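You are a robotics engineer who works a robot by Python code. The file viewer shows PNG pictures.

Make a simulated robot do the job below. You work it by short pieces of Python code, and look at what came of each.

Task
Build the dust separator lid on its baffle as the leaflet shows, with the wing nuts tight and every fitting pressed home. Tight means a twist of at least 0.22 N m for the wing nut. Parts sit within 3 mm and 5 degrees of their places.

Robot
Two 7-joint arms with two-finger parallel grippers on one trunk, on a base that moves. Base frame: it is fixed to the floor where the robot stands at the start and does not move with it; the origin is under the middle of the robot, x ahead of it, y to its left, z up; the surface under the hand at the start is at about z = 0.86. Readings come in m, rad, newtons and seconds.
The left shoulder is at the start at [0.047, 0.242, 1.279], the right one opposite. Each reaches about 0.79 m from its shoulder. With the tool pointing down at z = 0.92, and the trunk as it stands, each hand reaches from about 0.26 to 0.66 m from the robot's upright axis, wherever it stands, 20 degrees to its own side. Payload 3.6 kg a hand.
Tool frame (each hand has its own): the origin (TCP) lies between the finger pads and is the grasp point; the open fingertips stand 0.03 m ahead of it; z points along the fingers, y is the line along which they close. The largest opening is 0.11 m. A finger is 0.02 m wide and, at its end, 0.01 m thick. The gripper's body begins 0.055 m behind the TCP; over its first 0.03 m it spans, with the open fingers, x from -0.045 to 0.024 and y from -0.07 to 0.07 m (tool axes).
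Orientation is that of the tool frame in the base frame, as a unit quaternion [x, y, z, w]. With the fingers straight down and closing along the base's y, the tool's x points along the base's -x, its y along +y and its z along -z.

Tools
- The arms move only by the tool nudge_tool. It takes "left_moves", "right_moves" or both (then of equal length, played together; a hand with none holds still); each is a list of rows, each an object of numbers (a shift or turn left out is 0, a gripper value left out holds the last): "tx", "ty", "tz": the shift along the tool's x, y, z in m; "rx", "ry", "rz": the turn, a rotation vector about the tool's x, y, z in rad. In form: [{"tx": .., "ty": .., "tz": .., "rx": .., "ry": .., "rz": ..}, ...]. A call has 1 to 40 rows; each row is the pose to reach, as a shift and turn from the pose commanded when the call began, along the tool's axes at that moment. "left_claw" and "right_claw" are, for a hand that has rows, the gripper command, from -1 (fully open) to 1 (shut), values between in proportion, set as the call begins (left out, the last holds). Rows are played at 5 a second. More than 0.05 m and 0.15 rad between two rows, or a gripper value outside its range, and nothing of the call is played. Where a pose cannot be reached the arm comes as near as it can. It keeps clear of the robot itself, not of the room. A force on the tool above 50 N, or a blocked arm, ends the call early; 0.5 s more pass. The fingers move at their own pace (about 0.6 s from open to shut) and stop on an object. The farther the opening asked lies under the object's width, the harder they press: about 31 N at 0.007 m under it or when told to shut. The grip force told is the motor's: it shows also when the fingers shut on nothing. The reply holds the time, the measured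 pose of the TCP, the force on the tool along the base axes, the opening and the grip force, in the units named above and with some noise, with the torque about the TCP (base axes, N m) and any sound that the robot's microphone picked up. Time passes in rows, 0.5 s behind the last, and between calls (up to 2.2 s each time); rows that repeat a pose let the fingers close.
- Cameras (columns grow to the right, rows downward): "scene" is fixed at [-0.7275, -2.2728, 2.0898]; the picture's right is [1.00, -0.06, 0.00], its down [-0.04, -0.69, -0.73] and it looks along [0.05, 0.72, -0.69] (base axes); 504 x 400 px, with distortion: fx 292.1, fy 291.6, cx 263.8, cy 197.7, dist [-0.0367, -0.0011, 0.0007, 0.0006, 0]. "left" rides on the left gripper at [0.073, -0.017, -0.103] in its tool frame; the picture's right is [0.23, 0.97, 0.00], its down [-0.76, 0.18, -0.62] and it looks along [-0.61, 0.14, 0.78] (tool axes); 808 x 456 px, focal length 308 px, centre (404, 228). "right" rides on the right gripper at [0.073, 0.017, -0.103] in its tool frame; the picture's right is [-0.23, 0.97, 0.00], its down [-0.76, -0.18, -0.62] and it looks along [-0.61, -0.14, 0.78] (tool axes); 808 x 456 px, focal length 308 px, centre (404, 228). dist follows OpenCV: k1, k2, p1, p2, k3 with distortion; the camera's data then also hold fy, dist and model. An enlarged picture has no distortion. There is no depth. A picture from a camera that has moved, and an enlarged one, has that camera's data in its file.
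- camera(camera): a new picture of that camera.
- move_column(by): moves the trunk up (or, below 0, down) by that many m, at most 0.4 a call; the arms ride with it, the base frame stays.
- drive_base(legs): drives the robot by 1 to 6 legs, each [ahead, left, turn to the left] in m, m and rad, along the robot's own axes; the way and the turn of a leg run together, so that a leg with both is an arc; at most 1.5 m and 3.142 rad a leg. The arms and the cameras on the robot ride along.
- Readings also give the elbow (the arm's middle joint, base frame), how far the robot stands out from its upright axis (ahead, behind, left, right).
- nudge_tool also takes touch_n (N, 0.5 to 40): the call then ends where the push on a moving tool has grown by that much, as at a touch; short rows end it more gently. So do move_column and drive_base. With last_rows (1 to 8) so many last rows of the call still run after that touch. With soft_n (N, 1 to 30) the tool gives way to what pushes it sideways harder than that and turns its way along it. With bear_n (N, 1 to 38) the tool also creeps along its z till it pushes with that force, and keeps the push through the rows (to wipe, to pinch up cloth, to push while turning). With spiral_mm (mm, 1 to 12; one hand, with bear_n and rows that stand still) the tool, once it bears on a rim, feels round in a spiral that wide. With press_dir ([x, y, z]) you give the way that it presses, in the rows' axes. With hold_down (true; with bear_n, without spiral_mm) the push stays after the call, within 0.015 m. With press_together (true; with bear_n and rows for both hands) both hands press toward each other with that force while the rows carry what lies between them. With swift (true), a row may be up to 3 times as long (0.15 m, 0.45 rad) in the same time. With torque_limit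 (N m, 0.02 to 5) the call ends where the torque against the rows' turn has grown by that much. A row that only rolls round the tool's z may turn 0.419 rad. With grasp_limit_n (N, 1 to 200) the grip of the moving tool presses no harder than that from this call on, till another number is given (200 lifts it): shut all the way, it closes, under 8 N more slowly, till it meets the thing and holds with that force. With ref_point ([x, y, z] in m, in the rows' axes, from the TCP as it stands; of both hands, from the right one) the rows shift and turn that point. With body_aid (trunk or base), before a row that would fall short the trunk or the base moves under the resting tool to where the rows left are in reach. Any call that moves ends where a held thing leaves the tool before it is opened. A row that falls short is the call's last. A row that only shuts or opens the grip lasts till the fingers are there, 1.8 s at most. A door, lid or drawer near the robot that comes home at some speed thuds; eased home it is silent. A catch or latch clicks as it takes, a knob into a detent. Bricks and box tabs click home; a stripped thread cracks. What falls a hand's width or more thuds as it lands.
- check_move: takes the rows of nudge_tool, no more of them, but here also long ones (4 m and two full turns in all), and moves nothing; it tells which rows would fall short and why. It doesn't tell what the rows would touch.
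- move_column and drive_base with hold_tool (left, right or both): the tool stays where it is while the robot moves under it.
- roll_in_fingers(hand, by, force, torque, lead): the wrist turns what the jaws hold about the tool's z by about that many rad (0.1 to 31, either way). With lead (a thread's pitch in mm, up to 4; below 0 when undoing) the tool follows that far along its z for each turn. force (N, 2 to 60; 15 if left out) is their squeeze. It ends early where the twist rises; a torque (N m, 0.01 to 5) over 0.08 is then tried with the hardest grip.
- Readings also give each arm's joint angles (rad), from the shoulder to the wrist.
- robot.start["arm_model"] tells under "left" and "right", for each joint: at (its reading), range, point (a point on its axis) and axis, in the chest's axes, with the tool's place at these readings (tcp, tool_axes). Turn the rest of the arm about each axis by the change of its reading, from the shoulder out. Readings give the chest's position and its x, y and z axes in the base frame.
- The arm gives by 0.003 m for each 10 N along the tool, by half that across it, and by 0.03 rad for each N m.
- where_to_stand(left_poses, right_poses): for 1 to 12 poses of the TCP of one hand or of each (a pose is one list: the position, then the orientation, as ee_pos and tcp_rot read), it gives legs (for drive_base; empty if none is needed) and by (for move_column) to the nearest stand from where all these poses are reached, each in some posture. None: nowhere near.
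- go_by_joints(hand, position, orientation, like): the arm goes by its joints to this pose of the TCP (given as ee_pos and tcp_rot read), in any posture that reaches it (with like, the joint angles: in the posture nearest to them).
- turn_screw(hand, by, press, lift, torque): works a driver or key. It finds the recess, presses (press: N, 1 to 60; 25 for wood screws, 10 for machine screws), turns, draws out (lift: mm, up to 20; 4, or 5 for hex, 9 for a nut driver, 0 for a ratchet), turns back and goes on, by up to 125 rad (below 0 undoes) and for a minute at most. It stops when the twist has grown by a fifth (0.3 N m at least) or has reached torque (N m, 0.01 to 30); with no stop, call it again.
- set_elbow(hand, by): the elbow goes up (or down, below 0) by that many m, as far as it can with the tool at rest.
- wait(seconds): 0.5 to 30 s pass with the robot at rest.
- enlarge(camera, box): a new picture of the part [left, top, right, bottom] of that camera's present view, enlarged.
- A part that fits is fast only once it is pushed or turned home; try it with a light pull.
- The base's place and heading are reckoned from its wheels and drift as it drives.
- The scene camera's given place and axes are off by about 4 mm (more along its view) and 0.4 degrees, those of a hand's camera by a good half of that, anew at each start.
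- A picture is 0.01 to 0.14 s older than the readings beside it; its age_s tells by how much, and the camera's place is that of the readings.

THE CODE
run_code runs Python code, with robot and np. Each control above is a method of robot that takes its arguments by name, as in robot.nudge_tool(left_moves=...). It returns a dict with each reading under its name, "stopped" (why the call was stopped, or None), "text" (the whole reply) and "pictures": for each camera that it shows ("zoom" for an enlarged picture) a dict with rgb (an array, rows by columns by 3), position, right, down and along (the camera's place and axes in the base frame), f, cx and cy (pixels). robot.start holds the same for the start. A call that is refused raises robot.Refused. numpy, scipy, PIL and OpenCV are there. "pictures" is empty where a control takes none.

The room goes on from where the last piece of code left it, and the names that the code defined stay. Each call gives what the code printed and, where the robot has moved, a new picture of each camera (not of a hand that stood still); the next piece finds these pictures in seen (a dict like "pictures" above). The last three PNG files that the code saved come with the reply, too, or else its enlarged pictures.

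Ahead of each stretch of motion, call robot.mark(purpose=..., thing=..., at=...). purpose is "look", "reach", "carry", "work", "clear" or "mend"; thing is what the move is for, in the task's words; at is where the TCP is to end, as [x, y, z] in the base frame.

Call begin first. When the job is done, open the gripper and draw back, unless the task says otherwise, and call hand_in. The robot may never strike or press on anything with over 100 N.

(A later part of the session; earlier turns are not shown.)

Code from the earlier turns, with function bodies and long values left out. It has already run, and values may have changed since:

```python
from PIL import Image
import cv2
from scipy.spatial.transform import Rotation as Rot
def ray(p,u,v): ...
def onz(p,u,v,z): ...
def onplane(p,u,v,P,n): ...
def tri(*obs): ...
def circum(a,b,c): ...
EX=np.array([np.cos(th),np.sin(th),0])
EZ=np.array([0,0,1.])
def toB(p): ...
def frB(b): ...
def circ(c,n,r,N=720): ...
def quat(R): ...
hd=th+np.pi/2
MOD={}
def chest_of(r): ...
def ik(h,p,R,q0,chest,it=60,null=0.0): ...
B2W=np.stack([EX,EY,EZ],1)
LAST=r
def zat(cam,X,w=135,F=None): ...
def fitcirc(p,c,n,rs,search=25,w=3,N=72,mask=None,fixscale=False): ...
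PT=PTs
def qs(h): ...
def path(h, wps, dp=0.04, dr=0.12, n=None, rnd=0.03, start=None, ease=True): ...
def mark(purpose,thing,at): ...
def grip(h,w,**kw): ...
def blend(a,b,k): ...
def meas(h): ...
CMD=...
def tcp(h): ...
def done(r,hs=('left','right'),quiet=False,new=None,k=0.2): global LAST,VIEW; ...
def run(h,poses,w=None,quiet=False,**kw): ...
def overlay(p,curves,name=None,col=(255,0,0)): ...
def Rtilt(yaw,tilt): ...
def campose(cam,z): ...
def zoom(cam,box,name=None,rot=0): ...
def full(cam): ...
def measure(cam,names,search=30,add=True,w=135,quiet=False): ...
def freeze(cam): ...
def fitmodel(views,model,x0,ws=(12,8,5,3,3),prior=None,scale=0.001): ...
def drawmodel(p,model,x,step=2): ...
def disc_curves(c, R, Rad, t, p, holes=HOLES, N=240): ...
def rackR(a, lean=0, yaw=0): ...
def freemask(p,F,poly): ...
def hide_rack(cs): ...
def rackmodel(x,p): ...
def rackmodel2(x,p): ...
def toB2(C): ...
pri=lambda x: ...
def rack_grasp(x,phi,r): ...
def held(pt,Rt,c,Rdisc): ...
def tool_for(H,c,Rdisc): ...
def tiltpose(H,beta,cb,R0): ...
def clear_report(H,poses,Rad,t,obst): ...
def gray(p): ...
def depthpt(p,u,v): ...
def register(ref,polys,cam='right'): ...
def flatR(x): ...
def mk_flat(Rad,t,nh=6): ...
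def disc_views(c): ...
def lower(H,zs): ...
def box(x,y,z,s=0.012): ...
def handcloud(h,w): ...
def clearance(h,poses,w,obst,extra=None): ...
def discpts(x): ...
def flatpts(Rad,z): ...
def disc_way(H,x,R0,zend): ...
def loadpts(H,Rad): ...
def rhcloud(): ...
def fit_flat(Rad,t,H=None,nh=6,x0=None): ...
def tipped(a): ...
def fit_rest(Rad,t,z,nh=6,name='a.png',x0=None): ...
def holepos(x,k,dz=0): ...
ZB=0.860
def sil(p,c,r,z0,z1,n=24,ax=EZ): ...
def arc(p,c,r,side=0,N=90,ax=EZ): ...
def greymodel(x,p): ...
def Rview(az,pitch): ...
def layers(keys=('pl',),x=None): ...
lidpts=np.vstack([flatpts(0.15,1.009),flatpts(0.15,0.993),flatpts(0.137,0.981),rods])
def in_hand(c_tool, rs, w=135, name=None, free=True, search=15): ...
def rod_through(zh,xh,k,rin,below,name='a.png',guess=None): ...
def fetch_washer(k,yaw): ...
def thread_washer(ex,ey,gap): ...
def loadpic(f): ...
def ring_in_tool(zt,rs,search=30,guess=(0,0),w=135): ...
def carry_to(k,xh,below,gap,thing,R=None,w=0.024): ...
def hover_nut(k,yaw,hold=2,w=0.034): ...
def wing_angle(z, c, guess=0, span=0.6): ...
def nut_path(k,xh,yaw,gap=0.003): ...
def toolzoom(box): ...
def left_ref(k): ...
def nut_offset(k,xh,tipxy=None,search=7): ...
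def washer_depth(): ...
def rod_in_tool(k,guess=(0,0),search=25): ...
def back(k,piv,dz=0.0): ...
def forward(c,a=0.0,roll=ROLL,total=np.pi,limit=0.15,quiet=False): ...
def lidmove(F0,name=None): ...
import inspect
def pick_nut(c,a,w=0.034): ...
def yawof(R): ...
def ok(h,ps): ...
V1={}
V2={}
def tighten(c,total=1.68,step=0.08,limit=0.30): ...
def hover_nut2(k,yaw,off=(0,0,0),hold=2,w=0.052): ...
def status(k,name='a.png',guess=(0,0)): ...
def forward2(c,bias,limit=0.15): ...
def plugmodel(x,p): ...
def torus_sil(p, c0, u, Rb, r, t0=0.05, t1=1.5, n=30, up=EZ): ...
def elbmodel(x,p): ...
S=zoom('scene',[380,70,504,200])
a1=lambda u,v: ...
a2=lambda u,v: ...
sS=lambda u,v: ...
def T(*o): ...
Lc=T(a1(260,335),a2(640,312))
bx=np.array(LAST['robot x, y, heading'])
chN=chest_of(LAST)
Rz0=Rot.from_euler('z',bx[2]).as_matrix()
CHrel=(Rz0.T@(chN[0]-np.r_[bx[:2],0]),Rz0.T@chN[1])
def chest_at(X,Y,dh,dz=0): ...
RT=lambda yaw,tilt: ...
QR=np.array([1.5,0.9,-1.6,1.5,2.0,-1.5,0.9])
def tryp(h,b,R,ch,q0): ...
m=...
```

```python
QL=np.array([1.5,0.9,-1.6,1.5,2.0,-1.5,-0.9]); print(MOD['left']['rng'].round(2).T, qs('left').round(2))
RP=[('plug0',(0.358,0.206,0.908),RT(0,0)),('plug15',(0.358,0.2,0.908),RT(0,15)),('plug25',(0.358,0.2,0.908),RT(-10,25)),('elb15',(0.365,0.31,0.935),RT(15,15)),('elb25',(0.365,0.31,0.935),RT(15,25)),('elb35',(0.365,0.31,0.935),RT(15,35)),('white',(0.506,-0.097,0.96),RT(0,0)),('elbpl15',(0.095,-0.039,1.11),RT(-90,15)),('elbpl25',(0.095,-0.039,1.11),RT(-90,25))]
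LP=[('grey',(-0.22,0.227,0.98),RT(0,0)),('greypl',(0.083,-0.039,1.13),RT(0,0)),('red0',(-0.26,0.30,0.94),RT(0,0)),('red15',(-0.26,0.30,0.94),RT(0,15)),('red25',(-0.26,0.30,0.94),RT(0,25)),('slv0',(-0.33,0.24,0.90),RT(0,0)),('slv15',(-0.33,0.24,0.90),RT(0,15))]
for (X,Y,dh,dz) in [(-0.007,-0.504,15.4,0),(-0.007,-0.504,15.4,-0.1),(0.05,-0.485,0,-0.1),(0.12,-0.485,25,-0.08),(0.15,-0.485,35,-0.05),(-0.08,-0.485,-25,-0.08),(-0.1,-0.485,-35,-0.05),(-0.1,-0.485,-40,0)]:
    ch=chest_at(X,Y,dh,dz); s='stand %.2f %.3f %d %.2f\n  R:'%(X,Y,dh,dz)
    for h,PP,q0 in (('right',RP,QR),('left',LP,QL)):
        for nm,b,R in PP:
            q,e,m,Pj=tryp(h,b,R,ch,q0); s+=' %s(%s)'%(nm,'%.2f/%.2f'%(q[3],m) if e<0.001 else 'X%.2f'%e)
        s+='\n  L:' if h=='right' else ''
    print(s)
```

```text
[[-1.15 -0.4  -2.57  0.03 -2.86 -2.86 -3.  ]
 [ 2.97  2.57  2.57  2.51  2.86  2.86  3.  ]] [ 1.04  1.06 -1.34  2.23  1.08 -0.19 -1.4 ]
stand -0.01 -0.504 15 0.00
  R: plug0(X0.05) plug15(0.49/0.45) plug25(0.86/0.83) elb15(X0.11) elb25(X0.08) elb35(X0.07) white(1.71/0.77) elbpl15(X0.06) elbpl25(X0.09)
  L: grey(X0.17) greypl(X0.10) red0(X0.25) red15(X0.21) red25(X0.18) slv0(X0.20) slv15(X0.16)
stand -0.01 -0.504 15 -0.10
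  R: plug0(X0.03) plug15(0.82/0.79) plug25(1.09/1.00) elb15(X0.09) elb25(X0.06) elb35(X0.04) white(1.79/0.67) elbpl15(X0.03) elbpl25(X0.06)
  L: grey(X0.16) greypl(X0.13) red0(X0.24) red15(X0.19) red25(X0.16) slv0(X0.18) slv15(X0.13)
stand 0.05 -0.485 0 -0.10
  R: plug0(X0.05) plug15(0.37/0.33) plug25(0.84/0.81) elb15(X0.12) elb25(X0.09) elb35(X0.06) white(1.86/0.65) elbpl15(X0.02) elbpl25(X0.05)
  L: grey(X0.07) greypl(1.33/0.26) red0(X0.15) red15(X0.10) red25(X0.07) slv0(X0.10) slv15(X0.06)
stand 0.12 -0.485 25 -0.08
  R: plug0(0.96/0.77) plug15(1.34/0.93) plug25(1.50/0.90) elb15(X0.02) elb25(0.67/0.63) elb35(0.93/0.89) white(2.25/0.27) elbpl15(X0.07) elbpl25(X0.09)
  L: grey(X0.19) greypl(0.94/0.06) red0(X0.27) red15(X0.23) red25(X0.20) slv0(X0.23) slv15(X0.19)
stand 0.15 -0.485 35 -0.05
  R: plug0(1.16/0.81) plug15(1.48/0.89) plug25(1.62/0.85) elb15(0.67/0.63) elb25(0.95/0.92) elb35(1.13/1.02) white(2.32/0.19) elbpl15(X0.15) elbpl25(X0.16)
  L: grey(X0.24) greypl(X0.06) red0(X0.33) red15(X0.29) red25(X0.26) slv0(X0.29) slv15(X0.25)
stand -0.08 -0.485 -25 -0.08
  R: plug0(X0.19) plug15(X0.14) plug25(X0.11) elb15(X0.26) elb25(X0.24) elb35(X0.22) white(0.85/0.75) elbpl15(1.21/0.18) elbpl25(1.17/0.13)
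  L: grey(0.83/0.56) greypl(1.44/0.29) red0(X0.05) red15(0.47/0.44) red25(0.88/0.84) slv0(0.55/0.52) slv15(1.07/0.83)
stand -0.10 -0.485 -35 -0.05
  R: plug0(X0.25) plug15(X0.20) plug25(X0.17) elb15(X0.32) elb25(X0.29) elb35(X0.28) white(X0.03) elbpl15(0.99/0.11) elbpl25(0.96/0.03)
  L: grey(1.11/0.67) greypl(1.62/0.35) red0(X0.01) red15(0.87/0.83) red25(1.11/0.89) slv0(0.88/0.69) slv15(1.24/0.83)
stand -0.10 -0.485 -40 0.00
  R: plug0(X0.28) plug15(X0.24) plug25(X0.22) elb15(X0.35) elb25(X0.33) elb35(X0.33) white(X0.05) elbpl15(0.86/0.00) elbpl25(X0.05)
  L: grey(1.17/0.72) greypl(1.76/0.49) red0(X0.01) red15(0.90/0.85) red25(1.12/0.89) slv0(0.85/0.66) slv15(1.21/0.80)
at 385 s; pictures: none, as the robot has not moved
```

```python
def table(stands,RP,LP):
    for (X,Y,dh,dz) in stands:
        ch=chest_at(X,Y,dh,dz); print('stand %.2f %.3f %d %.2f'%(X,Y,dh,dz))
        for h,PP,q0 in (('right',RP,QR),('left',LP,QL)):
            for nm,b,R in PP:
                q,e,m,Pj=tryp(h,b,R,ch,q0); print('  %s %-8s err %.3f marg %.2f'%(h[0],nm,e,m),q.round(2),'elb',toB(Pj[3]).round(2))
table([(0.17,-0.485,45,-0.05),(0.17,-0.485,50,0)],[('plug0',(0.358,0.206,0.908),RT(10,0)),('elb5',(0.365,0.305,0.935),RT(15,5)),('elb10',(0.365,0.305,0.935),RT(15,10)),('white',(0.506,-0.097,0.96),RT(0,0)),('whitepl',(0,0,1.12),RT(0,0))],[])
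table([(-0.1,-0.485,-35,-0.05),(-0.1,-0.485,-35,0),(-0.14,-0.485,-33,-0.05)],[('elbpl5',(0.095,-0.039,1.12),RT(-90,5)),('elbpl10',(0.095,-0.039,1.12),RT(-90,10)),('elbpl10b',(0.095,-0.039,1.08),RT(-90,10))],[('grey',(-0.22,0.227,0.98),RT(90,0)),('greypl',(0.083,-0.039,1.13),RT(-90,0)),('red15',(-0.26,0.30,0.94),RT(0,15))])
```

```text
stand 0.17 -0.485 45 -0.05
  r plug0    err 0.000 marg 0.82 [ 1.37  1.48 -1.7   1.33  2.04 -1.38  0.83] elb [ 0.49 -0.03  1.21]
  r elb5     err 0.000 marg 0.65 [ 1.39  1.2  -1.6   0.68  2.15 -1.47  0.41] elb [0.41 0.01 1.19]
  r elb10    err 0.000 marg 0.79 [ 1.38  1.29 -1.61  0.85  2.07 -1.32  0.44] elb [0.44 0.   1.2 ]
  r white    err 0.000 marg 0.14 [ 0.51  2.43 -1.73  2.36  1.72 -0.37  0.69] elb [ 0.53 -0.19  1.42]
  r whitepl  err 0.000 marg 0.43 [ 2.02  0.79 -1.81  1.77  2.43 -1.88  2.34] elb [0.29 0.02 1.31]
stand 0.17 -0.485 50 0.00
  r plug0    err 0.000 marg 0.77 [ 1.24  1.54 -1.79  1.28  2.07 -1.14  0.7 ] elb [ 0.46 -0.01  1.26]
  r elb5     err 0.000 marg 0.58 [ 1.23  1.27 -1.68  0.65  2.28 -1.28  0.28] elb [0.39 0.02 1.23]
  r elb10    err 0.000 marg 0.67 [ 1.24  1.36 -1.7   0.82  2.19 -1.12  0.31] elb [0.42 0.01 1.24]
  r white    err 0.000 marg 0.24 [ 0.64  2.31 -2.01  2.27  1.32 -0.27  0.98] elb [ 0.54 -0.15  1.43]
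  r whitepl  err 0.000 marg 0.58 [ 1.92  0.94 -1.82  1.89  2.28 -1.81  2.37] elb [0.29 0.04 1.33]
stand -0.10 -0.485 -35 -0.05
  r elbpl5   err 0.000 marg 0.19 [ 1.97 -0.21 -1.79  1.    2.52 -1.89  2.74] elb [ 0.21 -0.3   1.32]
  r elbpl10  err 0.000 marg 0.15 [ 2.   -0.25 -1.83  0.99  2.51 -1.91  2.77] elb [ 0.2  -0.3   1.32]
  r elbpl10b err 0.000 marg 0.15 [ 1.93 -0.25 -1.87  1.03  2.43 -1.82  2.75] elb [ 0.2  -0.29  1.3 ]
  l grey     err 0.039 marg 0.00 [ 0.9   0.52  0.12  1.14  1.58 -2.86 -3.  ] elb [-0.28 -0.04  1.07]
  l greypl   err 0.000 marg 0.39 [ 2.01  0.45 -1.77  1.62  2.47 -1.84  0.75] elb [-0.21 -0.02  1.32]
  l red15    err 0.000 marg 0.83 [ 1.5   0.99 -1.72  0.87  1.91 -1.27  0.89] elb [-0.36 -0.01  1.19]
stand -0.10 -0.485 -35 0.00
  r elbpl5   err 0.000 marg 0.19 [ 1.9  -0.21 -1.85  1.05  2.42 -1.76  2.71] elb [ 0.21 -0.29  1.34]
  r elbpl10  err 0.000 marg 0.15 [ 1.92 -0.25 -1.89  1.04  2.41 -1.8   2.75] elb [ 0.2  -0.29  1.35]
  r elbpl10b err 0.000 marg 0.15 [ 1.83 -0.26 -1.9   1.04  2.32 -1.74  2.75] elb [ 0.2  -0.29  1.32]
  l grey     err 0.100 marg 0.00 [ 0.85  0.82 -0.45  1.11  1.67 -2.19 -3.  ] elb [-0.36 -0.04  1.14]
  l greypl   err 0.000 marg 0.52 [ 1.94  0.45 -1.83  1.66  2.35 -1.72  0.71] elb [-0.2  -0.01  1.35]
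  l red15    err 0.000 marg 0.71 [ 1.39  0.92 -1.71  0.74  1.91 -1.15  0.8 ] elb [-0.35 -0.01  1.22]
stand -0.14 -0.485 -33 -0.05
  r elbpl5   err 0.000 marg 0.31 [ 1.98 -0.08 -1.83  1.08  2.51 -1.86  2.69] elb [ 0.2  -0.3   1.32]
  r elbpl10  err 0.000 marg 0.28 [ 2.02 -0.12 -1.89  1.08  2.51 -1.86  2.71] elb [ 0.19 -0.3   1.33]
  r elbpl10b err 0.000 marg 0.27 [ 1.97 -0.13 -1.94  1.11  2.44 -1.75  2.69] elb [ 0.19 -0.29  1.31]
  l grey     err 0.062 marg 0.00 [ 0.97  0.45  0.02  1.05  1.45 -2.72 -3.  ] elb [-0.3  -0.04  1.07]
  l greypl   err 0.000 marg 0.39 [ 1.95  0.27 -1.71  1.4   2.47 -1.9   0.72] elb [-0.21 -0.04  1.31]
  l red15    err 0.000 marg 0.74 [ 1.51  0.83 -1.74  0.77  1.92 -1.29  0.92] elb [-0.37 -0.01  1.19]
at 385 s; pictures: none, as the robot has not moved
```

```python
p,R=tcp('right'); y0=yawof(R); print(y0)
g=frB([0.500,-0.092,1.035]); Rk=RT(32,0); Ry=lambda s:RT(y0+s*(32-y0),0)
ps=path('right',[(np.r_[p[:2],1.094],R),(np.r_[((p+g)/2)[:2],1.10],Ry(0.55)),(g+[0,0,0.03],Rk),(g,Rk)],dp=0.042,dr=0.14,rnd=0.025)
clearance('right',ps[2:],0.07,dict(lid=lidpts)); ps=[(p,R)]*2+ps; print(len(ps)); ok('right',ps)
mark('reach','white pipe',g)
r=run('right',ps,w=0.07)
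```

```text
-55.681385077619666
lid: fingers 0.047@0 body 0.122@0
17
right pos [ 0.2803 -0.85    1.0345] B [ 0.5019 -0.0928  1.0345] -cmd [-0.9 -1.4 -0.4] [ 2.  0. -1.] F [0.2, 0.3, -0.4] M [0.01, -0.05, -0.01] w 0.07 grip 0.1 q [ 2.39  1.98 -2.2   1.78  2.04 -2.1   0.3 ]
t 389.2 stopped None
at 389 s; pictures: scene, right
```

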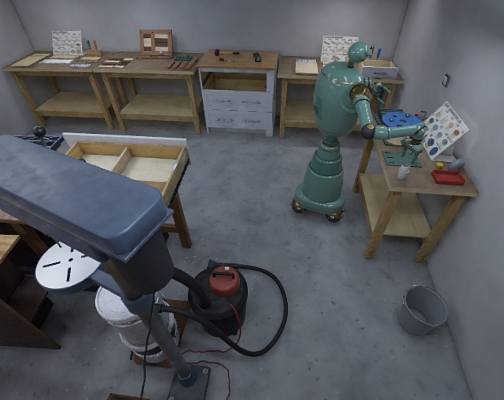

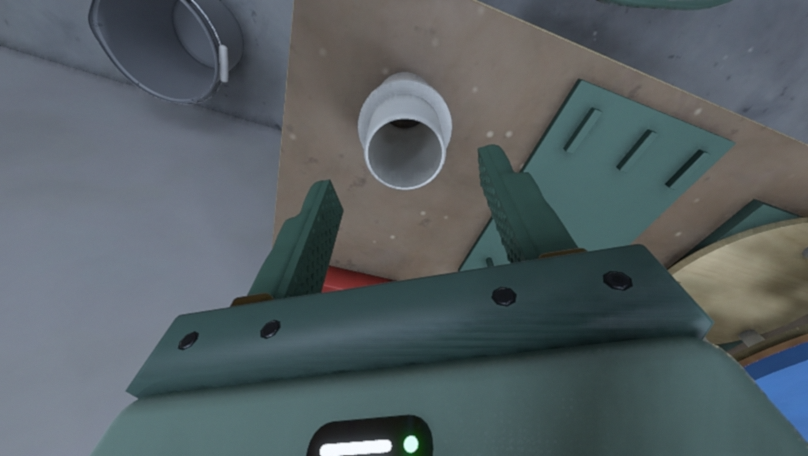

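```python
zw=zoom('right',[285,62,525,197])
def pipemodel(x,p):
    c=np.r_[x[:2],ZB]; H,hf,rf,ri,rb=x[2:7]; ro=0.025
    bot=arc(p,c+[0,0,0.0003],rb,1); d=(p['position']-c)*[1,1,0]; d/=np.linalg.norm(d); bot=(bot[0],((bot[0]-c)@d)/rb>0.8)
    top=arc(p,c+[0,0,H],ro,0); top=(top[0],((top[0]-c)@d)/ro<0.2)
    fl=arc(p,c+[0,0,hf-0.005],rf,1); fl2=arc(p,c+[0,0,hf],rf,0); s=((fl2[0]-c)@d)/rf; fl2=(fl2[0],(s>-0.35)&(s<0.2))
    return [top,arc(p,c+[0,0,H],ri,0),fl,fl2,arc(p,c+[0,0,hf],ro,1),bot]+sil(p,c,ro,hf+0.003,H-0.003)
c0=onz(zw,(405-285)*808/240,(154-62)*808/240,0.968); print(toB(c0))
x0=np.r_[c0[:2],0.108,0.068,0.033,0.023,0.025]
xw,st,sd=fitmodel([zw],pipemodel,x0,ws=(14,10,6,4,3),prior=lambda x:(x-x0)/np.r_[1,1,1,1,0.0005,0.001,0.0001]); print(toB(np.r_[xw[:2],0]),xw[2:].round(4),st,sd.round(4))
Image.fromarray(drawmodel(zw,pipemodel,xw)).save('a.png')
F=full('left'); Image.fromarray(F['rgb']).save('b.png')
```

```text
[ 0.5008 -0.0905  0.968 ]
[ 0.4999 -0.0877  0.    ] [0.1045 0.0643 0.0331 0.0225 0.0248] {0: (18, 0.22), 1: (90, 1.0), 2: (41, 0.76), 3: (16, 1.0), 4: (29, 0.62), 5: (19, 0.84), 6: (24, 1.0), 7: (20, 1.0)} [0.0001 0.     0.0002 0.0004 0.0001 0.     0.0001]
at 389 s; pictures: a.png, b.png
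```

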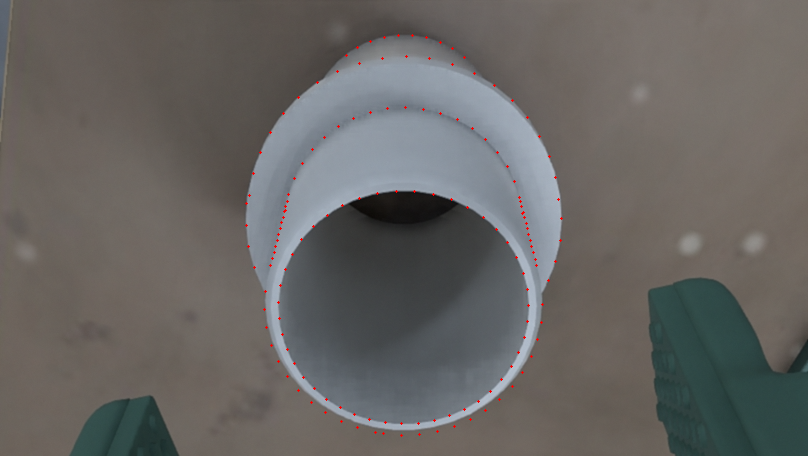

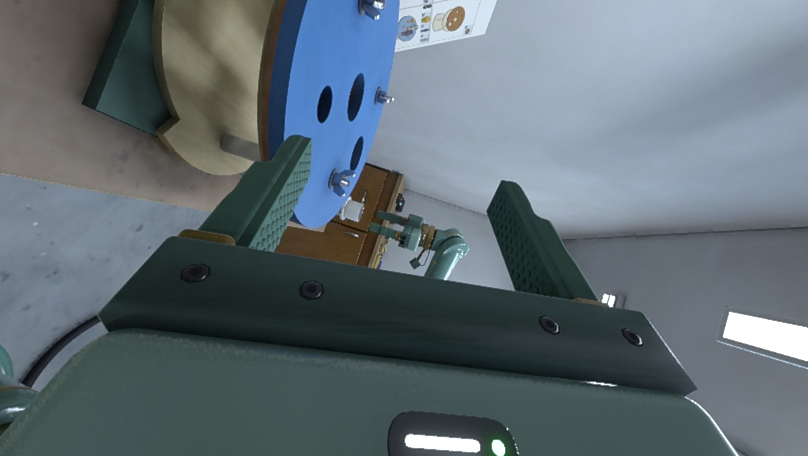

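```python
g=np.r_[xw[:2],ZB+0.0643+0.0015+0.03]; pm=meas('right')[0]; p,R=tcp('right'); g=g+(p-pm)*0.5
ps=path('right',[(np.r_[g[:2],1.008],Rk),(g,Rk)],dp=0.028,rnd=0.01); ok('right',ps); mark('reach','white pipe',g)
r=run('right',ps,w=0.07); assert np.linalg.norm(r['right_wrist_force'])<2.5
def toolview(box): return toolzoom(box)
zt=toolzoom([245,60,565,241+60]); zc=meas('right')[0][2]
def pipe_in_tool(x,p,L=0.0643,up=0.040,flange=True):
    # x: flange-top centre in tool, tilt
    n=np.array([x[3],x[4],1.0]); n/=np.linalg.norm(n); c=x[:3]; out=[]
    def a(cc,r,lo,hi,ymax=1):
        C=circ(cc,n,r,120); d=p['position']-cc; d-=(d@n)*n; d/=np.linalg.norm(d); s=((C-cc)@d)/r; return (C,(s>lo)&(s<hi)&(np.abs(C[:,1]-cc[1])<ymax))
    return [a(c-up*n,0.0225,-0.6,2),a(c+0.005*n,0.033,0.55,2),a(c,0.025,0.6,2),a(c+(L-0.0003)*n,0.0248,0.8,2)]
x0=np.r_[R.T@(np.r_[xw[:2],ZB+0.0643]-meas('right')[0]),0,0]; print(x0.round(4))
x,st,sd=fitmodel([zt],pipe_in_tool,x0,ws=(10,6,4,3),prior=lambda x:(x-x0)/np.r_[0.003,0.003,0.002,0.005,0.005]); print((x*1000).round(2),st)
Image.fromarray(drawmodel(zt,pipe_in_tool,x)).save('a.png')
```

```text
right pos [ 0.2856 -0.8493  0.9554] B [ 0.5003 -0.0877  0.9554] -cmd [-0.3 -0.9 -0.5] [-0.  2. -3.] F [0.2, -0.5, 0.6] M [-0.02, 0.02, 0.02] w 0.07 grip 0.0 q [ 2.32  1.92 -2.42  1.69  1.83 -1.66  0.1 ]
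t 390.6 stopped None 
[-0.0001  0.0003  0.0311  0.      0.    ]
[-0.04 -0.01 31.77 -0.12 -1.8 ] {0: (85, 0.96), 1: (37, 0.97), 2: (12, 0.58), 3: (25, 1.0)}
at 391 s; pictures: scene, right, a.png
```

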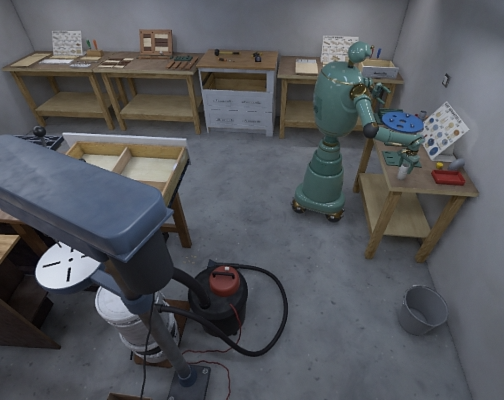

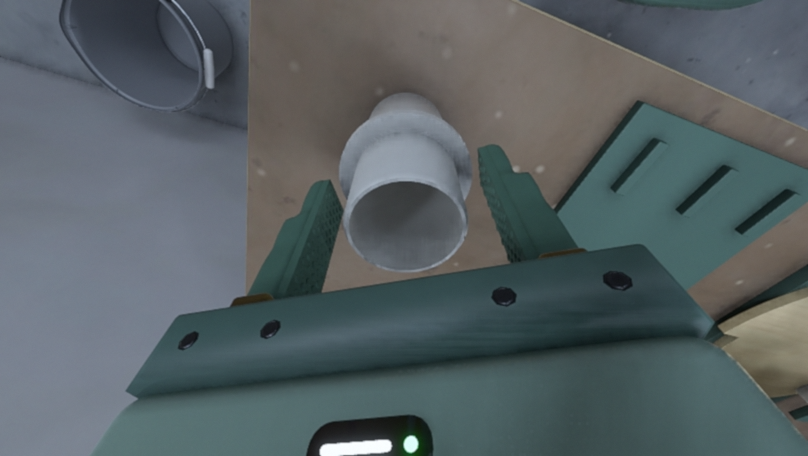

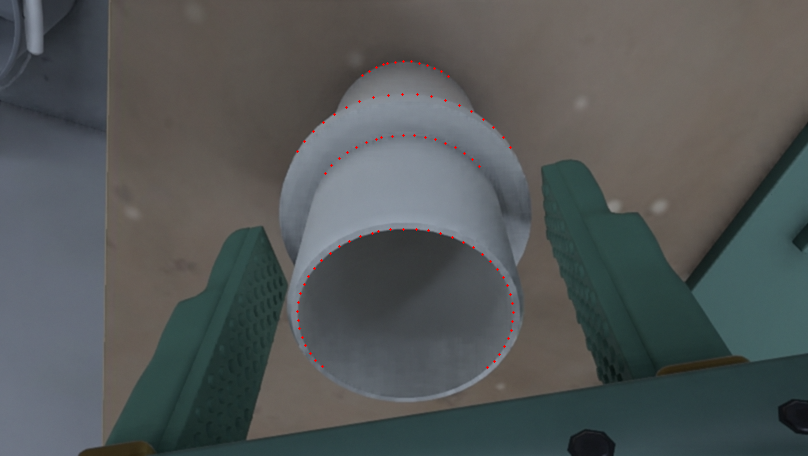

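```python
r=grip('right',0.0,grasp_limit_n=200); assert 0.045<r['right_width']<0.052
BOX=[245,60,565,241+60]
zt=toolzoom(BOX); xp,st,sd=fitmodel([zt],pipe_in_tool,x,ws=(8,5,3),prior=lambda x_:(x_-x)/np.r_[0.003,0.003,0.002,0.01,0.01]); print((xp*1000).round(2),st)
low=xp[:3]+0.0643*np.r_[xp[3:5],1]
o,Rc=circum(PT['A'],PT['B'],PT['C']); HC=np.r_[o,1.0094]; print('centre from rods',toB(HC))
p,R=tcp('right'); g=HC+[0,0,0.004]-Rk@low; d=(p-g)*[1,1,0]; d/=np.linalg.norm(d)
ps=path('right',[(p+[0,0,0.04],Rk),(np.r_[(p-0.12*d)[:2],1.13],Rk),(np.r_[(g+0.2*d)[:2],1.15],Rk),(np.r_[(g+0.012*d)[:2],1.148],Rk),(g,Rk)],dp=0.04,rnd=0.025); ps+=[ps[-1]]
load=np.vstack([circ(low,EZ,0.025,24),circ(xp[:3],EZ,0.033,24)])
clearance('right',ps[:-4],0.05,dict(lid=lidpts),extra=load); ok('right',ps); mark('carry','white pipe',g)
r=run('right',ps,w=0.0); assert 0.045<r['right_width']<0.052
```

```text
right pos [ 0.2855 -0.8494  0.955 ] B [ 0.5004 -0.0878  0.955 ] -cmd [-0.4 -0.8 -0.7] [ 1.  2. -2.] F [0.2, -0.3, 0.6] M [-0.02, 0.03, 0.02] w 0.0495 grip 31.0 q [ 2.31  1.92 -2.42  1.69  1.84 -1.66  0.1 ]
t 391.6 stopped None 
[ 0.3   0.08 31.29  0.17 -2.21] {0: (80, 0.99), 1: (37, 0.97), 2: (14, 0.71), 3: (25, 0.96)}
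centre from rods [-0.0008 -0.0002  1.0094]
lid: fingers 0.093@14 body 0.173@14 load 0.043@14
right pos [ 0.4605 -0.3695  1.109 ] B [-0.0026  0.001   1.109 ] -cmd [ 1.  1. -0.] [ 1.  2. -3.] F [0.8, 0.1, 0.1] M [-0.01, -0.03, 0.01] w 0.0495 grip 31.2 q [ 1.88  0.54 -1.83  1.64  2.29 -1.7   1.3 ]
t 395.7 stopped None
at 396 s; pictures: scene, right, 1288_zoom.png
```

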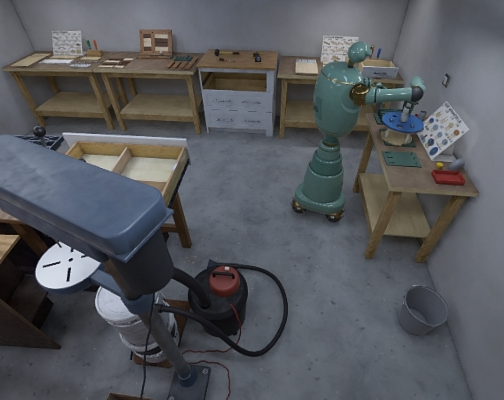

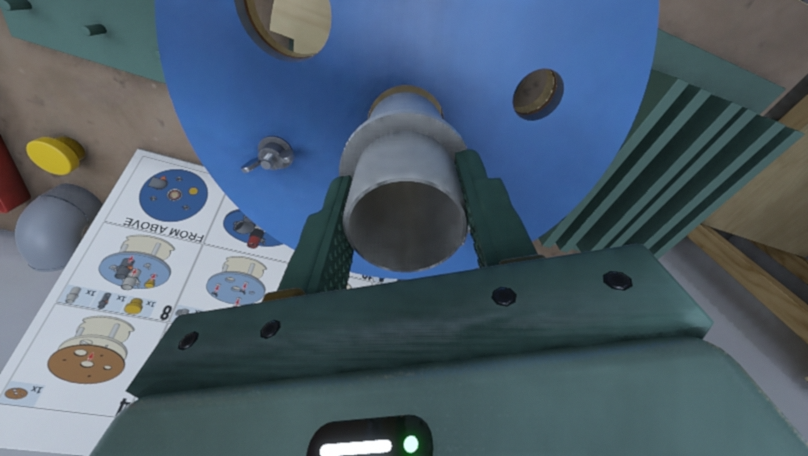

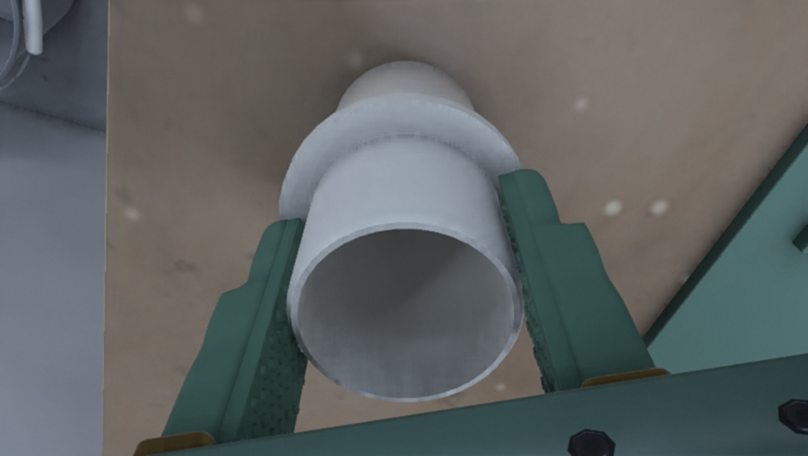

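```python
V3={'full':full('right'),'elbow':zoom('right',[0,165,200,278]),'plug':zoom('right',[0,117,135,193])}
zh=toolzoom([338,70,473,146]); Image.fromarray(zh['rgb']).save('a.png')
zl=zat('left',HC+[0,0,0.01],150); Image.fromarray(zl['rgb']).save('b.png')
z8=zoom('right',[50,215,230,325]); Image.fromarray(np.ascontiguousarray(np.rot90(z8['rgb'],2))).save('c.png')
```

```text
at 396 s; pictures: a.png, b.png, c.png
```

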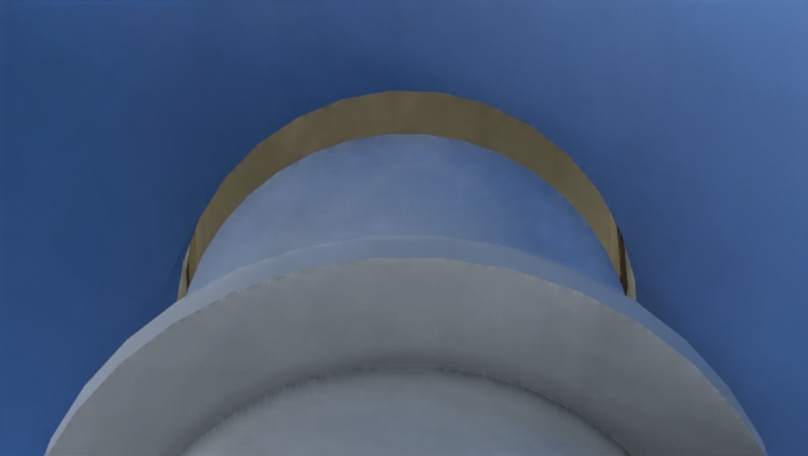

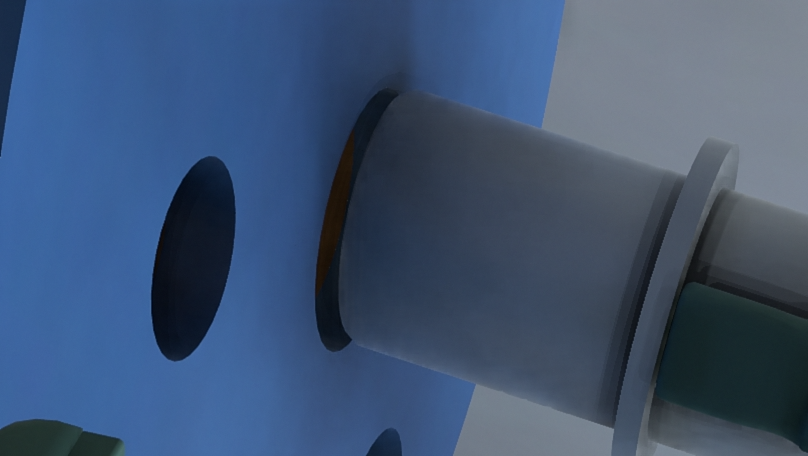

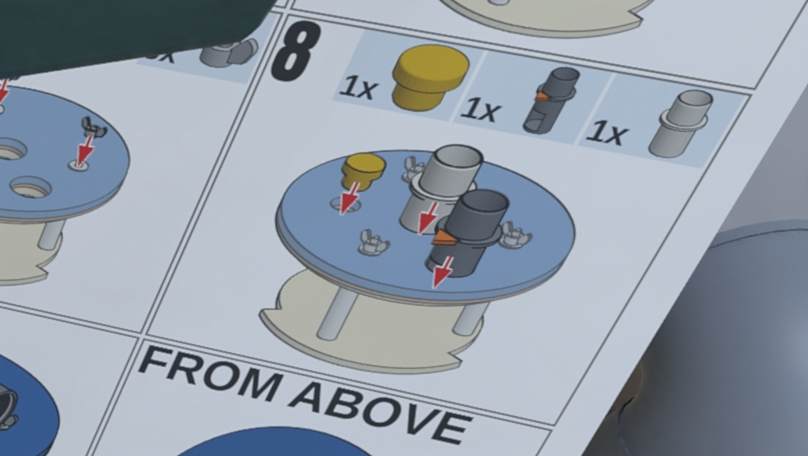

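```python
def arcfit(z,c,r,smin,search=10,N=240,axis=EZ):
    d=z['position']-c; d=d-(d@axis)*axis; d/=np.linalg.norm(d)
    f=fitcirc(z,c,axis,[r],search,N=N,mask=lambda V:(V@d)/r>smin,fixscale=True); return f
def pipe_offset(h,hc,low,rp=0.025,rh=0.0255,box=[338,70,473,146],side='left',smin=0.65):
    p,R=blend(meas(h),tcp(h),0.4); zh=toolzoom(box); n=R.T@(-EZ)
    lo=low-[0,0,0.001]; fp=arcfit(zh,lo,rp,smin,4); cp=onz(zh,*fp['uv'],lo[2])
    c0=R.T@(hc-p); fh=arcfit(zh,c0,rh,smin-0.1,14,axis=n); ch=onplane(zh,*fh['uv'],c0,n); ch_=ch-n*(ch[2]-cp[2])
    print('own cam: pipe',(cp*1000).round(2),round(fp['inl'],2),'hole',(ch*1000).round(2),round(fh['inl'],2),'=> hole - pipe (tool xy)',((ch_-cp)[:2]*1000).round(2))
    ims=[overlay(zh,[circ(cp,EZ,rp,90),circ(ch,n,rh,90)])[40:340]]; e=None
    if side:
        zl=zat(side,hc+[0,0,0.012],150); f=arcfit(zl,hc,rh,-0.15,16); o,d=ray(zl,*f['uv']); H2=o+d*((hc-o)@d)
        L2=H2+R@(cp-ch); v=(zl['position']-H2)*[1,1,0]; v/=np.linalg.norm(v); t=np.cross(EZ,v); ax=-R[:,2]
        def model(x,pp):
            c=L2+x[0]*t+x[1]*EZ; return sil(pp,c,rp+x[2],0.002,0.018,ax=ax)+[arc(pp,c-0.001*ax,rp-0.001+x[2],1,ax=ax)]
        x,st,sd=fitmodel([zl],model,np.zeros(3),ws=(8,5,3),prior=lambda x:x/np.r_[0.003,0.003,0.0005]); e=R.T@(H2-(L2+x[0]*t+x[1]*EZ-0.001*ax))
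        print('side cam: hole - pipe end (tool)',(e*1000).round(2),'measured along tool',(R.T@t).round(2),'hole inl',round(f['inl'],2),st,'dr %.2f'%(x[2]*1000))
        ims.append(overlay(zl,[circ(H2,EZ,rh,90)]+[C[vis] for C,vis in model(x,zl)]))
    Image.fromarray(np.vstack(ims)).save('a.png'); return (ch_-cp)[:2],e
er,el=pipe_offset('right',HC,low)
```

```text
own cam: pipe [ 0.15  0.09 94.59] 1.0 hole [ 2.72  0.9  99.58] 0.87 => hole - pipe (tool xy) [2.57 0.81]
side cam: hole - pipe end (tool) [1.79 0.68 3.49] measured along tool [0.99 0.15 0.  ] hole inl 0.96 {0: (24, 1.0), 1: (24, 0.92), 2: (41, 1.0)} dr -0.15
at 396 s; pictures: a.png
```

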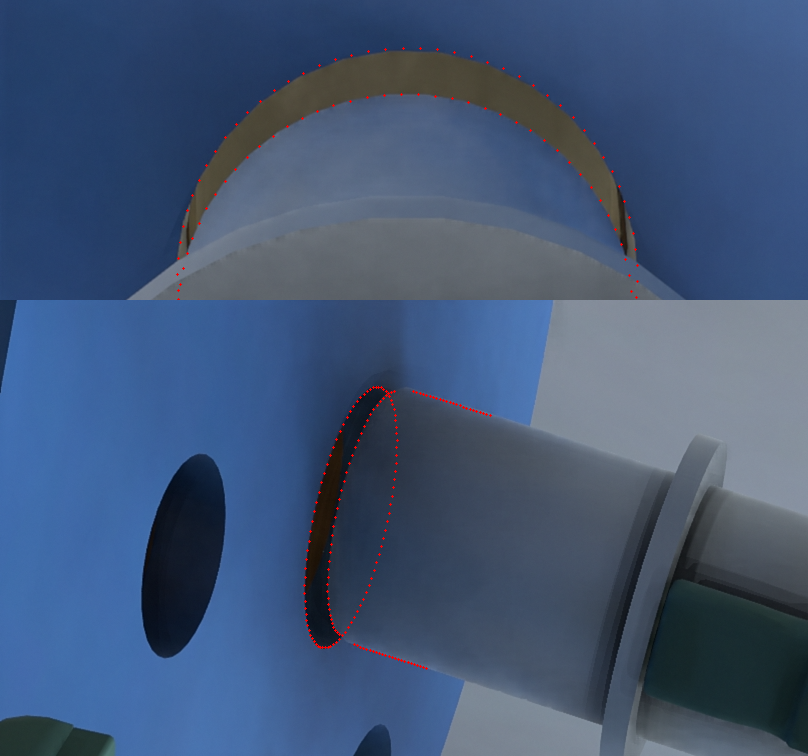

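```python
mark('carry','white pipe',tcp('right')[0]-[0,0,0.063])
r=run('right',[dict(tx=0.0016,ty=0.0006,tz=0.0012),dict(tx=0.0016,ty=0.0006,tz=0.002)],w=0.0)
er,el=pipe_offset('right',HC,low)
```

```text
right pos [ 0.4581 -0.3718  1.1078] B [ 0.0001 -0.001   1.1078] -cmd [ 0.2 -0.9  0.7] [ 1.  2. -3.] F [-0.1, 0.4, -1.1] M [-0.01, -0.04, -0.02] w 0.0495 grip 30.8 q [ 1.88  0.55 -1.83  1.66  2.28 -1.7   1.3 ]
t 396.3 stopped None 
own cam: pipe [ 0.14  0.1  94.59] 0.98 hole [ 0.19  0.48 98.15] 0.88 => hole - pipe (tool xy) [0.05 0.39]
side cam: hole - pipe end (tool) [-0.74  0.26  2.15] measured along tool [0.99 0.15 0.  ] hole inl 1.0 {0: (24, 1.0), 1: (24, 0.96), 2: (40, 0.97)} dr -0.15
at 396 s; pictures: scene, a.png
```

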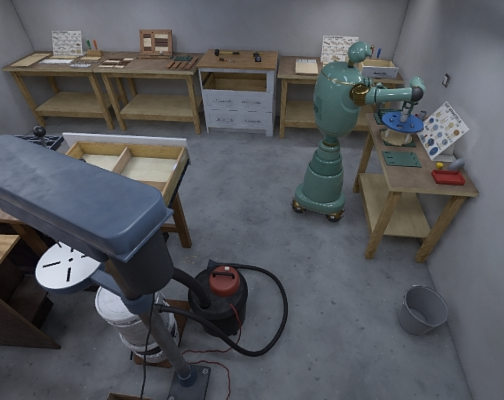

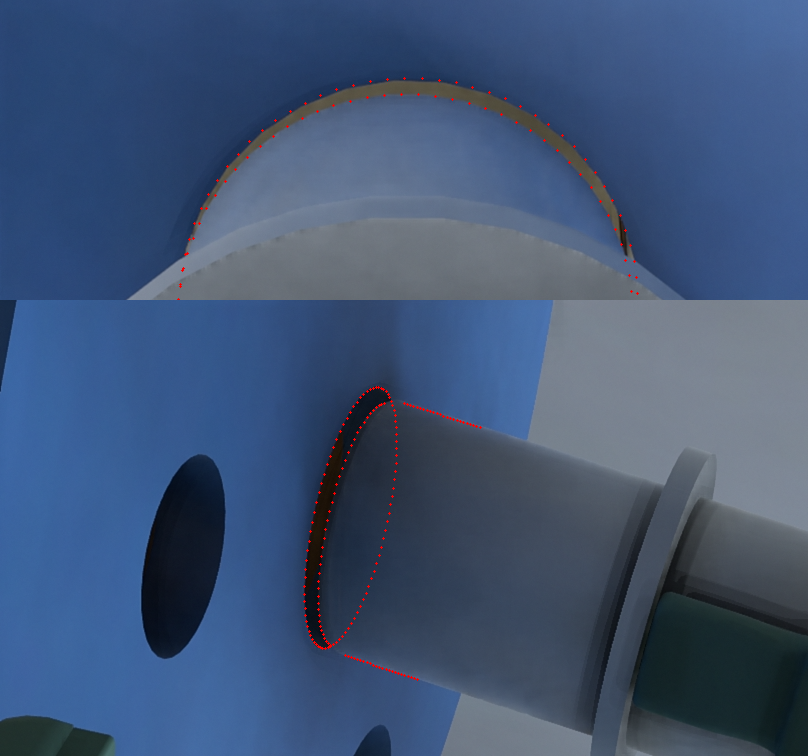

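```python
Fl0=full('left'); z0=meas('right')[0][2]
rows=[dict(tx=-0.00045,ty=0.00025,tz=t) for t in (0.0006,0.002,0.005,0.010,0.02,0.03,0.04,0.05,0.056,0.060,0.062)]
r=run('right',rows,w=0.0,touch_n=7); print('down',(z0-meas('right')[0][2])*1000)
zl=zat('left',HC+[0,0,0.012],150); Image.fromarray(zl['rgb']).save('a.png')
```

```text
right pos [ 0.458  -0.3707  1.0458] B [-0.001  -0.0013  1.0458] -cmd [-0.1 -0.2  0.5] [-0.  1. -1.] F [-0.7, -1.5, -0.8] M [0.04, -0.04, -0.03] w 0.0495 grip 31.1 q [ 1.76  0.54 -1.85  1.64  2.13 -1.6   1.27]
t 399.8 stopped None ['heard: snap']
down 62.046495576448145
at 400 s; pictures: scene, right, a.png
```

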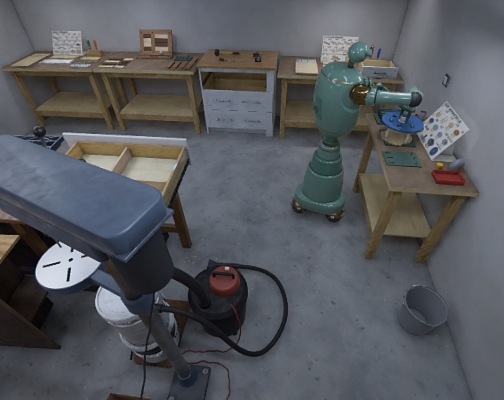

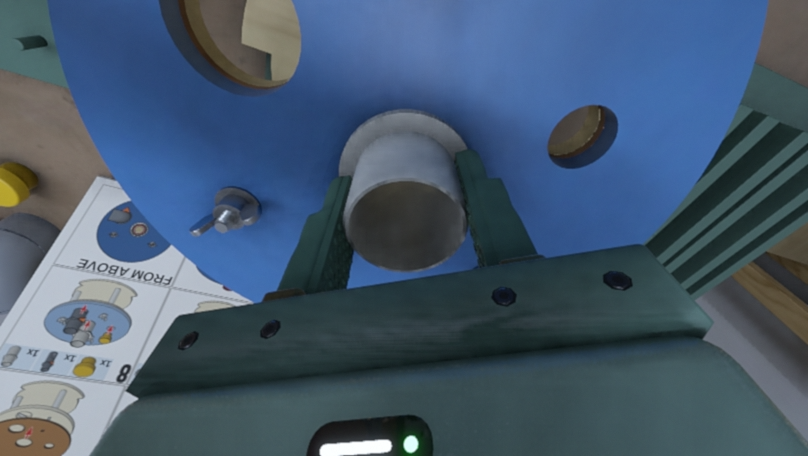

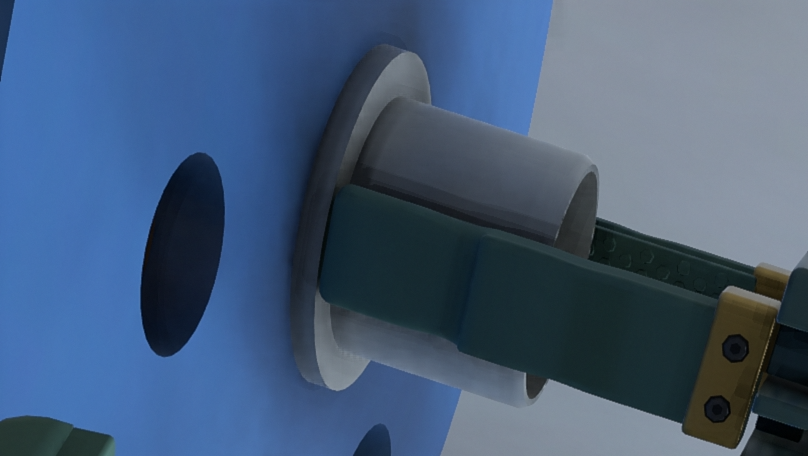

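```python
mark('work','white pipe',tcp('right')[0]-[0,0,0.002]); z0=meas('right')[0][2]
r=run('right',[dict(tz=t) for t in (0.0015,0.003,0.0045,0.006)],w=0.0,touch_n=15); print('down',(z0-meas('right')[0][2])*1000)
z1=zat('left',HC+[0,0,0.012],150); Image.fromarray(z1['rgb']).save('a.png')
```

```text
right pos [ 0.458  -0.3707  1.0457] B [-0.001  -0.0014  1.0457] -cmd [-0.2 -0.2  6.5] [-0.  0. -1.] F [1.4, -1.5, 14.7] M [-0.08, 0.16, 0.02] w 0.0495 grip 31.2 q [ 1.75  0.54 -1.85  1.64  2.12 -1.6   1.27]
t 400.9 stopped None 
down 0.04386169448089561
at 401 s; pictures: scene, a.png
```

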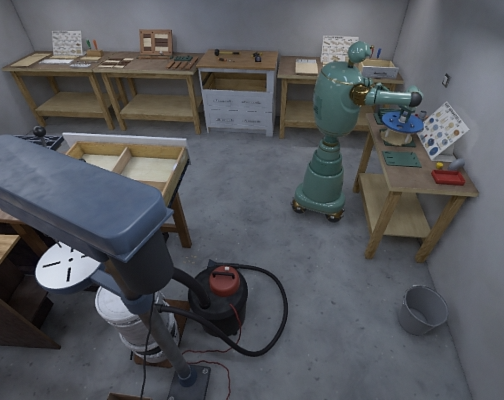

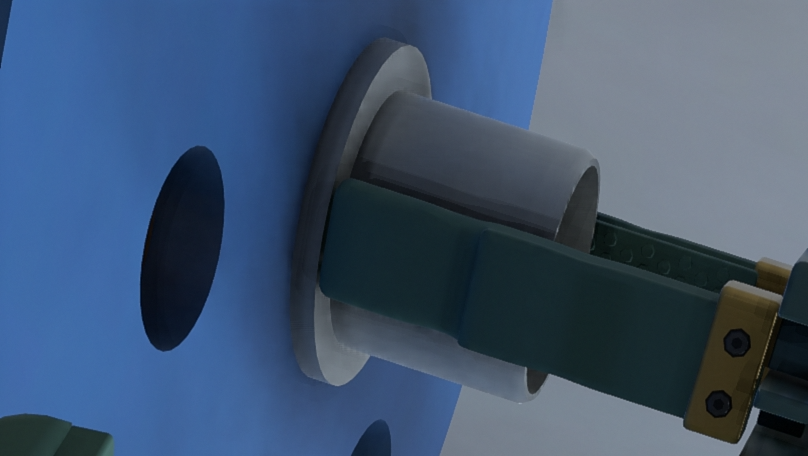

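```python
r=run('right',[dict(tz=-0.005),dict(tz=-0.0082),dict(tz=-0.0082),dict(tz=-0.0082)],w=0.0); print('up',(meas('right')[0][2]-z0)*1000,r.get('right_mean force'))
```

```text
right pos [ 0.458  -0.3707  1.0458] B [-0.001  -0.0013  1.0458] -cmd [-0.1 -0.2 -1.7] [-0.  0. -1.] F [1.7, 0.2, -4.1] M [-0.06, -0.08, -0.03] w 0.0495 grip 30.6 q [ 1.76  0.54 -1.85  1.65  2.12 -1.6   1.28]
t 401.8 stopped None 
up 0.004689349812236898 [1.51, 0.23, -4.06]
at 402 s; pictures: scene
```

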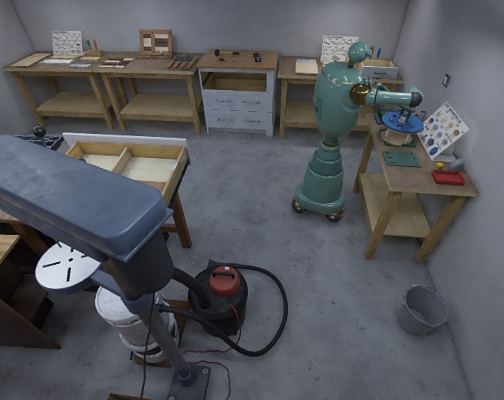

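```python
Sb=zoom('scene',[280,150,430,269]); im=Sb['rgb']
bx=np.array(LAST['robot x, y, heading']); 
ov=overlay(Sb,[circ(np.r_[bx[:2],0.0],EZ,0.30,80),circ(np.r_[bx[:2],0.2],EZ,0.30,40),np.array([frB([X,-0.171,0.0]) for X in np.arange(-0.4,0.6,0.02)]),np.array([frB([X,-0.171,0.86]) for X in np.arange(-0.4,0.6,0.02)])])
Image.fromarray(cv2.resize(ov,None,fx=2,fy=2,interpolation=cv2.INTER_CUBIC)).save('a.png')
print(robot.where_to_stand(right_poses=[list(map(float,np.r_[frB(b),quat(R)])) for b,R in [((0.365,0.305,0.935),RT(15,10)),((0.358,0.206,0.908),RT(10,0)),((-0.072,-0.045,1.06),RT(30,0))]])['text'])
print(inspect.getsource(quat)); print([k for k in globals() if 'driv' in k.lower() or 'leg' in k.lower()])
```

```text
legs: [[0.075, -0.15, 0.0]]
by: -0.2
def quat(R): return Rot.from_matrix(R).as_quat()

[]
at 402 s; pictures: scene, a.png
```

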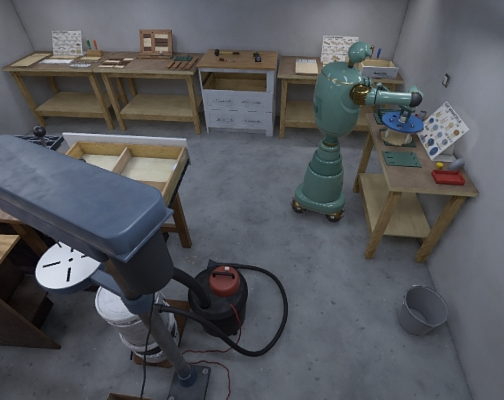

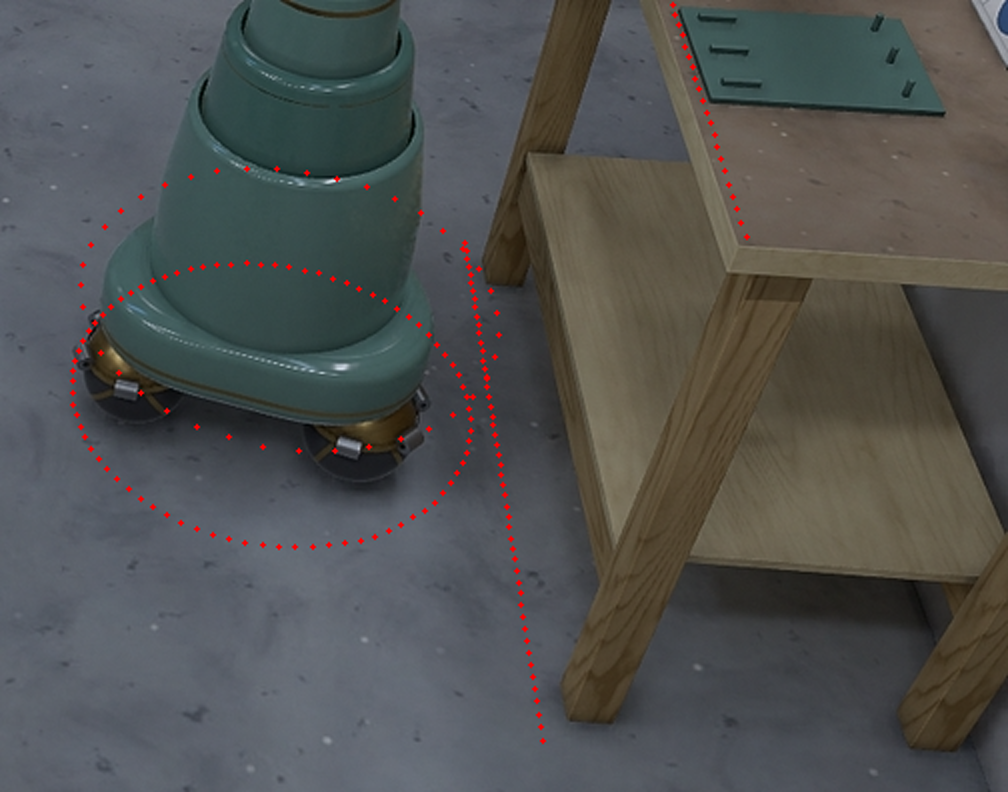

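```python
def baseT(x,y,th): T=np.eye(4); T[:3,:3]=Rot.from_euler('z',th).as_matrix(); T[:2,3]=x,y; return T
def leg_to(X,Y,dh):
    b=np.array(LAST['robot x, y, heading']); w=frB([X,Y,0]); t=hd+np.radians(dh)-b[2]; d=Rot.from_euler('z',-b[2]).as_matrix()[:2,:2]@(w[:2]-b[:2])
    A=np.array([[np.sin(t)/t,-(1-np.cos(t))/t],[(1-np.cos(t))/t,np.sin(t)/t]]); v=np.linalg.solve(A,d); return [float(v[0]),float(v[1]),float(t)],baseT(*w[:2],b[2]+t)@np.linalg.inv(baseT(*b))
def ride(leg,p,R,n=10):
    b=np.array(LAST['robot x, y, heading']); out=[]
    for s in np.linspace(1e-6,1,n):
        t=leg[2]*s; A=np.array([[np.sin(t),-(1-np.cos(t))],[1-np.cos(t),np.sin(t)]])/leg[2]; D=baseT(*b)@baseT(*(A@leg[:2]),t)@np.linalg.inv(baseT(*b)); out.append((D[:3,:3]@p+D[:3,3],D[:3,:3]@R))
    return out
leg,D=leg_to(0.17,-0.48,47); print(leg)
Di=np.linalg.inv(D); gp=frB([0.368,0.16,1.0]); Rp=RT(10,0); g=Di[:3,:3]@gp+Di[:3,3]; Rg=Di[:3,:3]@Rp; print('pre-drive',toB(g),yawof(Rg))
CMD['right']=meas('right'); p,R=tcp('right')
def plane_pts(): 
    return np.array([frB([X,0.179+s*0.141,0.864+s*0.266]) for X in np.arange(-0.16,0.2801,0.01) for s in np.linspace(0,1,30)])
leaf=plane_pts()
ps=path('right',[(np.r_[p[:2],1.102],R),(np.r_[(0.45*p+0.55*g)[:2],1.105],RT(0,0)),(g,Rg)],dp=0.042,dr=0.13,rnd=0.025); ps=[(p,R)]*2+ps
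clearance('right',ps[4:],0.064,dict(lid=lidpts,leaf=leaf))
clearance('right',ride(leg,g,Rg),0.064,dict(lid=lidpts,leaf=leaf)); clearance('left',ride(leg,*tcp('left')),0.09,dict(lid=lidpts))
print([toB(a).round(3) for a,b in ride(leg,*tcp('left'),4)])
```

```text
[-0.07187759996446111, -0.16600092406921801, 0.552204430692012]
pre-drive [ 0.4973 -0.0631  1.    ] -21.63898330707667
lid: fingers 0.051@0 body 0.128@0
leaf: fingers 0.239@0 body 0.241@0
lid: fingers 0.202@9 body 0.184@9
leaf: fingers 0.078@9 body 0.079@9
lid: fingers 0.079@0 body 0.159@0
[array([-0.2  , -0.126,  1.109]), array([-0.206, -0.17 ,  1.109]), array([-0.204, -0.215,  1.109]), array([-0.193, -0.259,  1.109])]
at 402 s; pictures: none, as the robot has not moved
```

```python
ok('right',ps); mark('reach','yellow plug',gp)
r=run('right',ps,w=0.064)
r=done(robot.drive_base(legs=[leg])); print(r['robot x, y, heading'], toB(np.r_[r['robot x, y, heading'][:2],0]).round(3))
```

```text
right pos [ 0.3136 -0.8509  1.0009] B [ 0.4971 -0.0598  1.0009] -cmd [ 2.7 -0.2  0.7] [-0. -3.  7.] F [-0.2, 0.2, 0.4] M [0.0, -0.03, -0.02] w 0.0644 grip 0.0 q [ 1.87  1.77 -2.01  1.66  1.99 -1.61  1.03]
t 406.4 stopped None 
left pos [ 0.2386 -0.1363  1.1093] B [-0.1936 -0.2582  1.1093] -cmd [0. 0. 0.] [0. 0. 0.] F [0.6, 0.9, -0.3] M [-0.02, 0.01, 0.01] w 0.0899 grip 0.0 q [ 1.04  1.06 -1.33  2.24  1.09 -0.2  -1.39]
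right pos [ 0.5576 -0.7589  1.    ] B [0.364  0.1644 1.    ] -cmd [0. 0. 0.] [0. 0. 0.] F [-0.4, 0.7, 0.5] M [0.05, 0.02, -0.01] w 0.0644 grip 0.0 q [ 1.87  1.76 -2.01  1.66  1.99 -1.61  1.03]
t 408.7 stopped None 
[-0.0459, -0.4545, 0.647] [ 0.169 -0.483  0.   ]
at 409 s; pictures: scene, right, left
```

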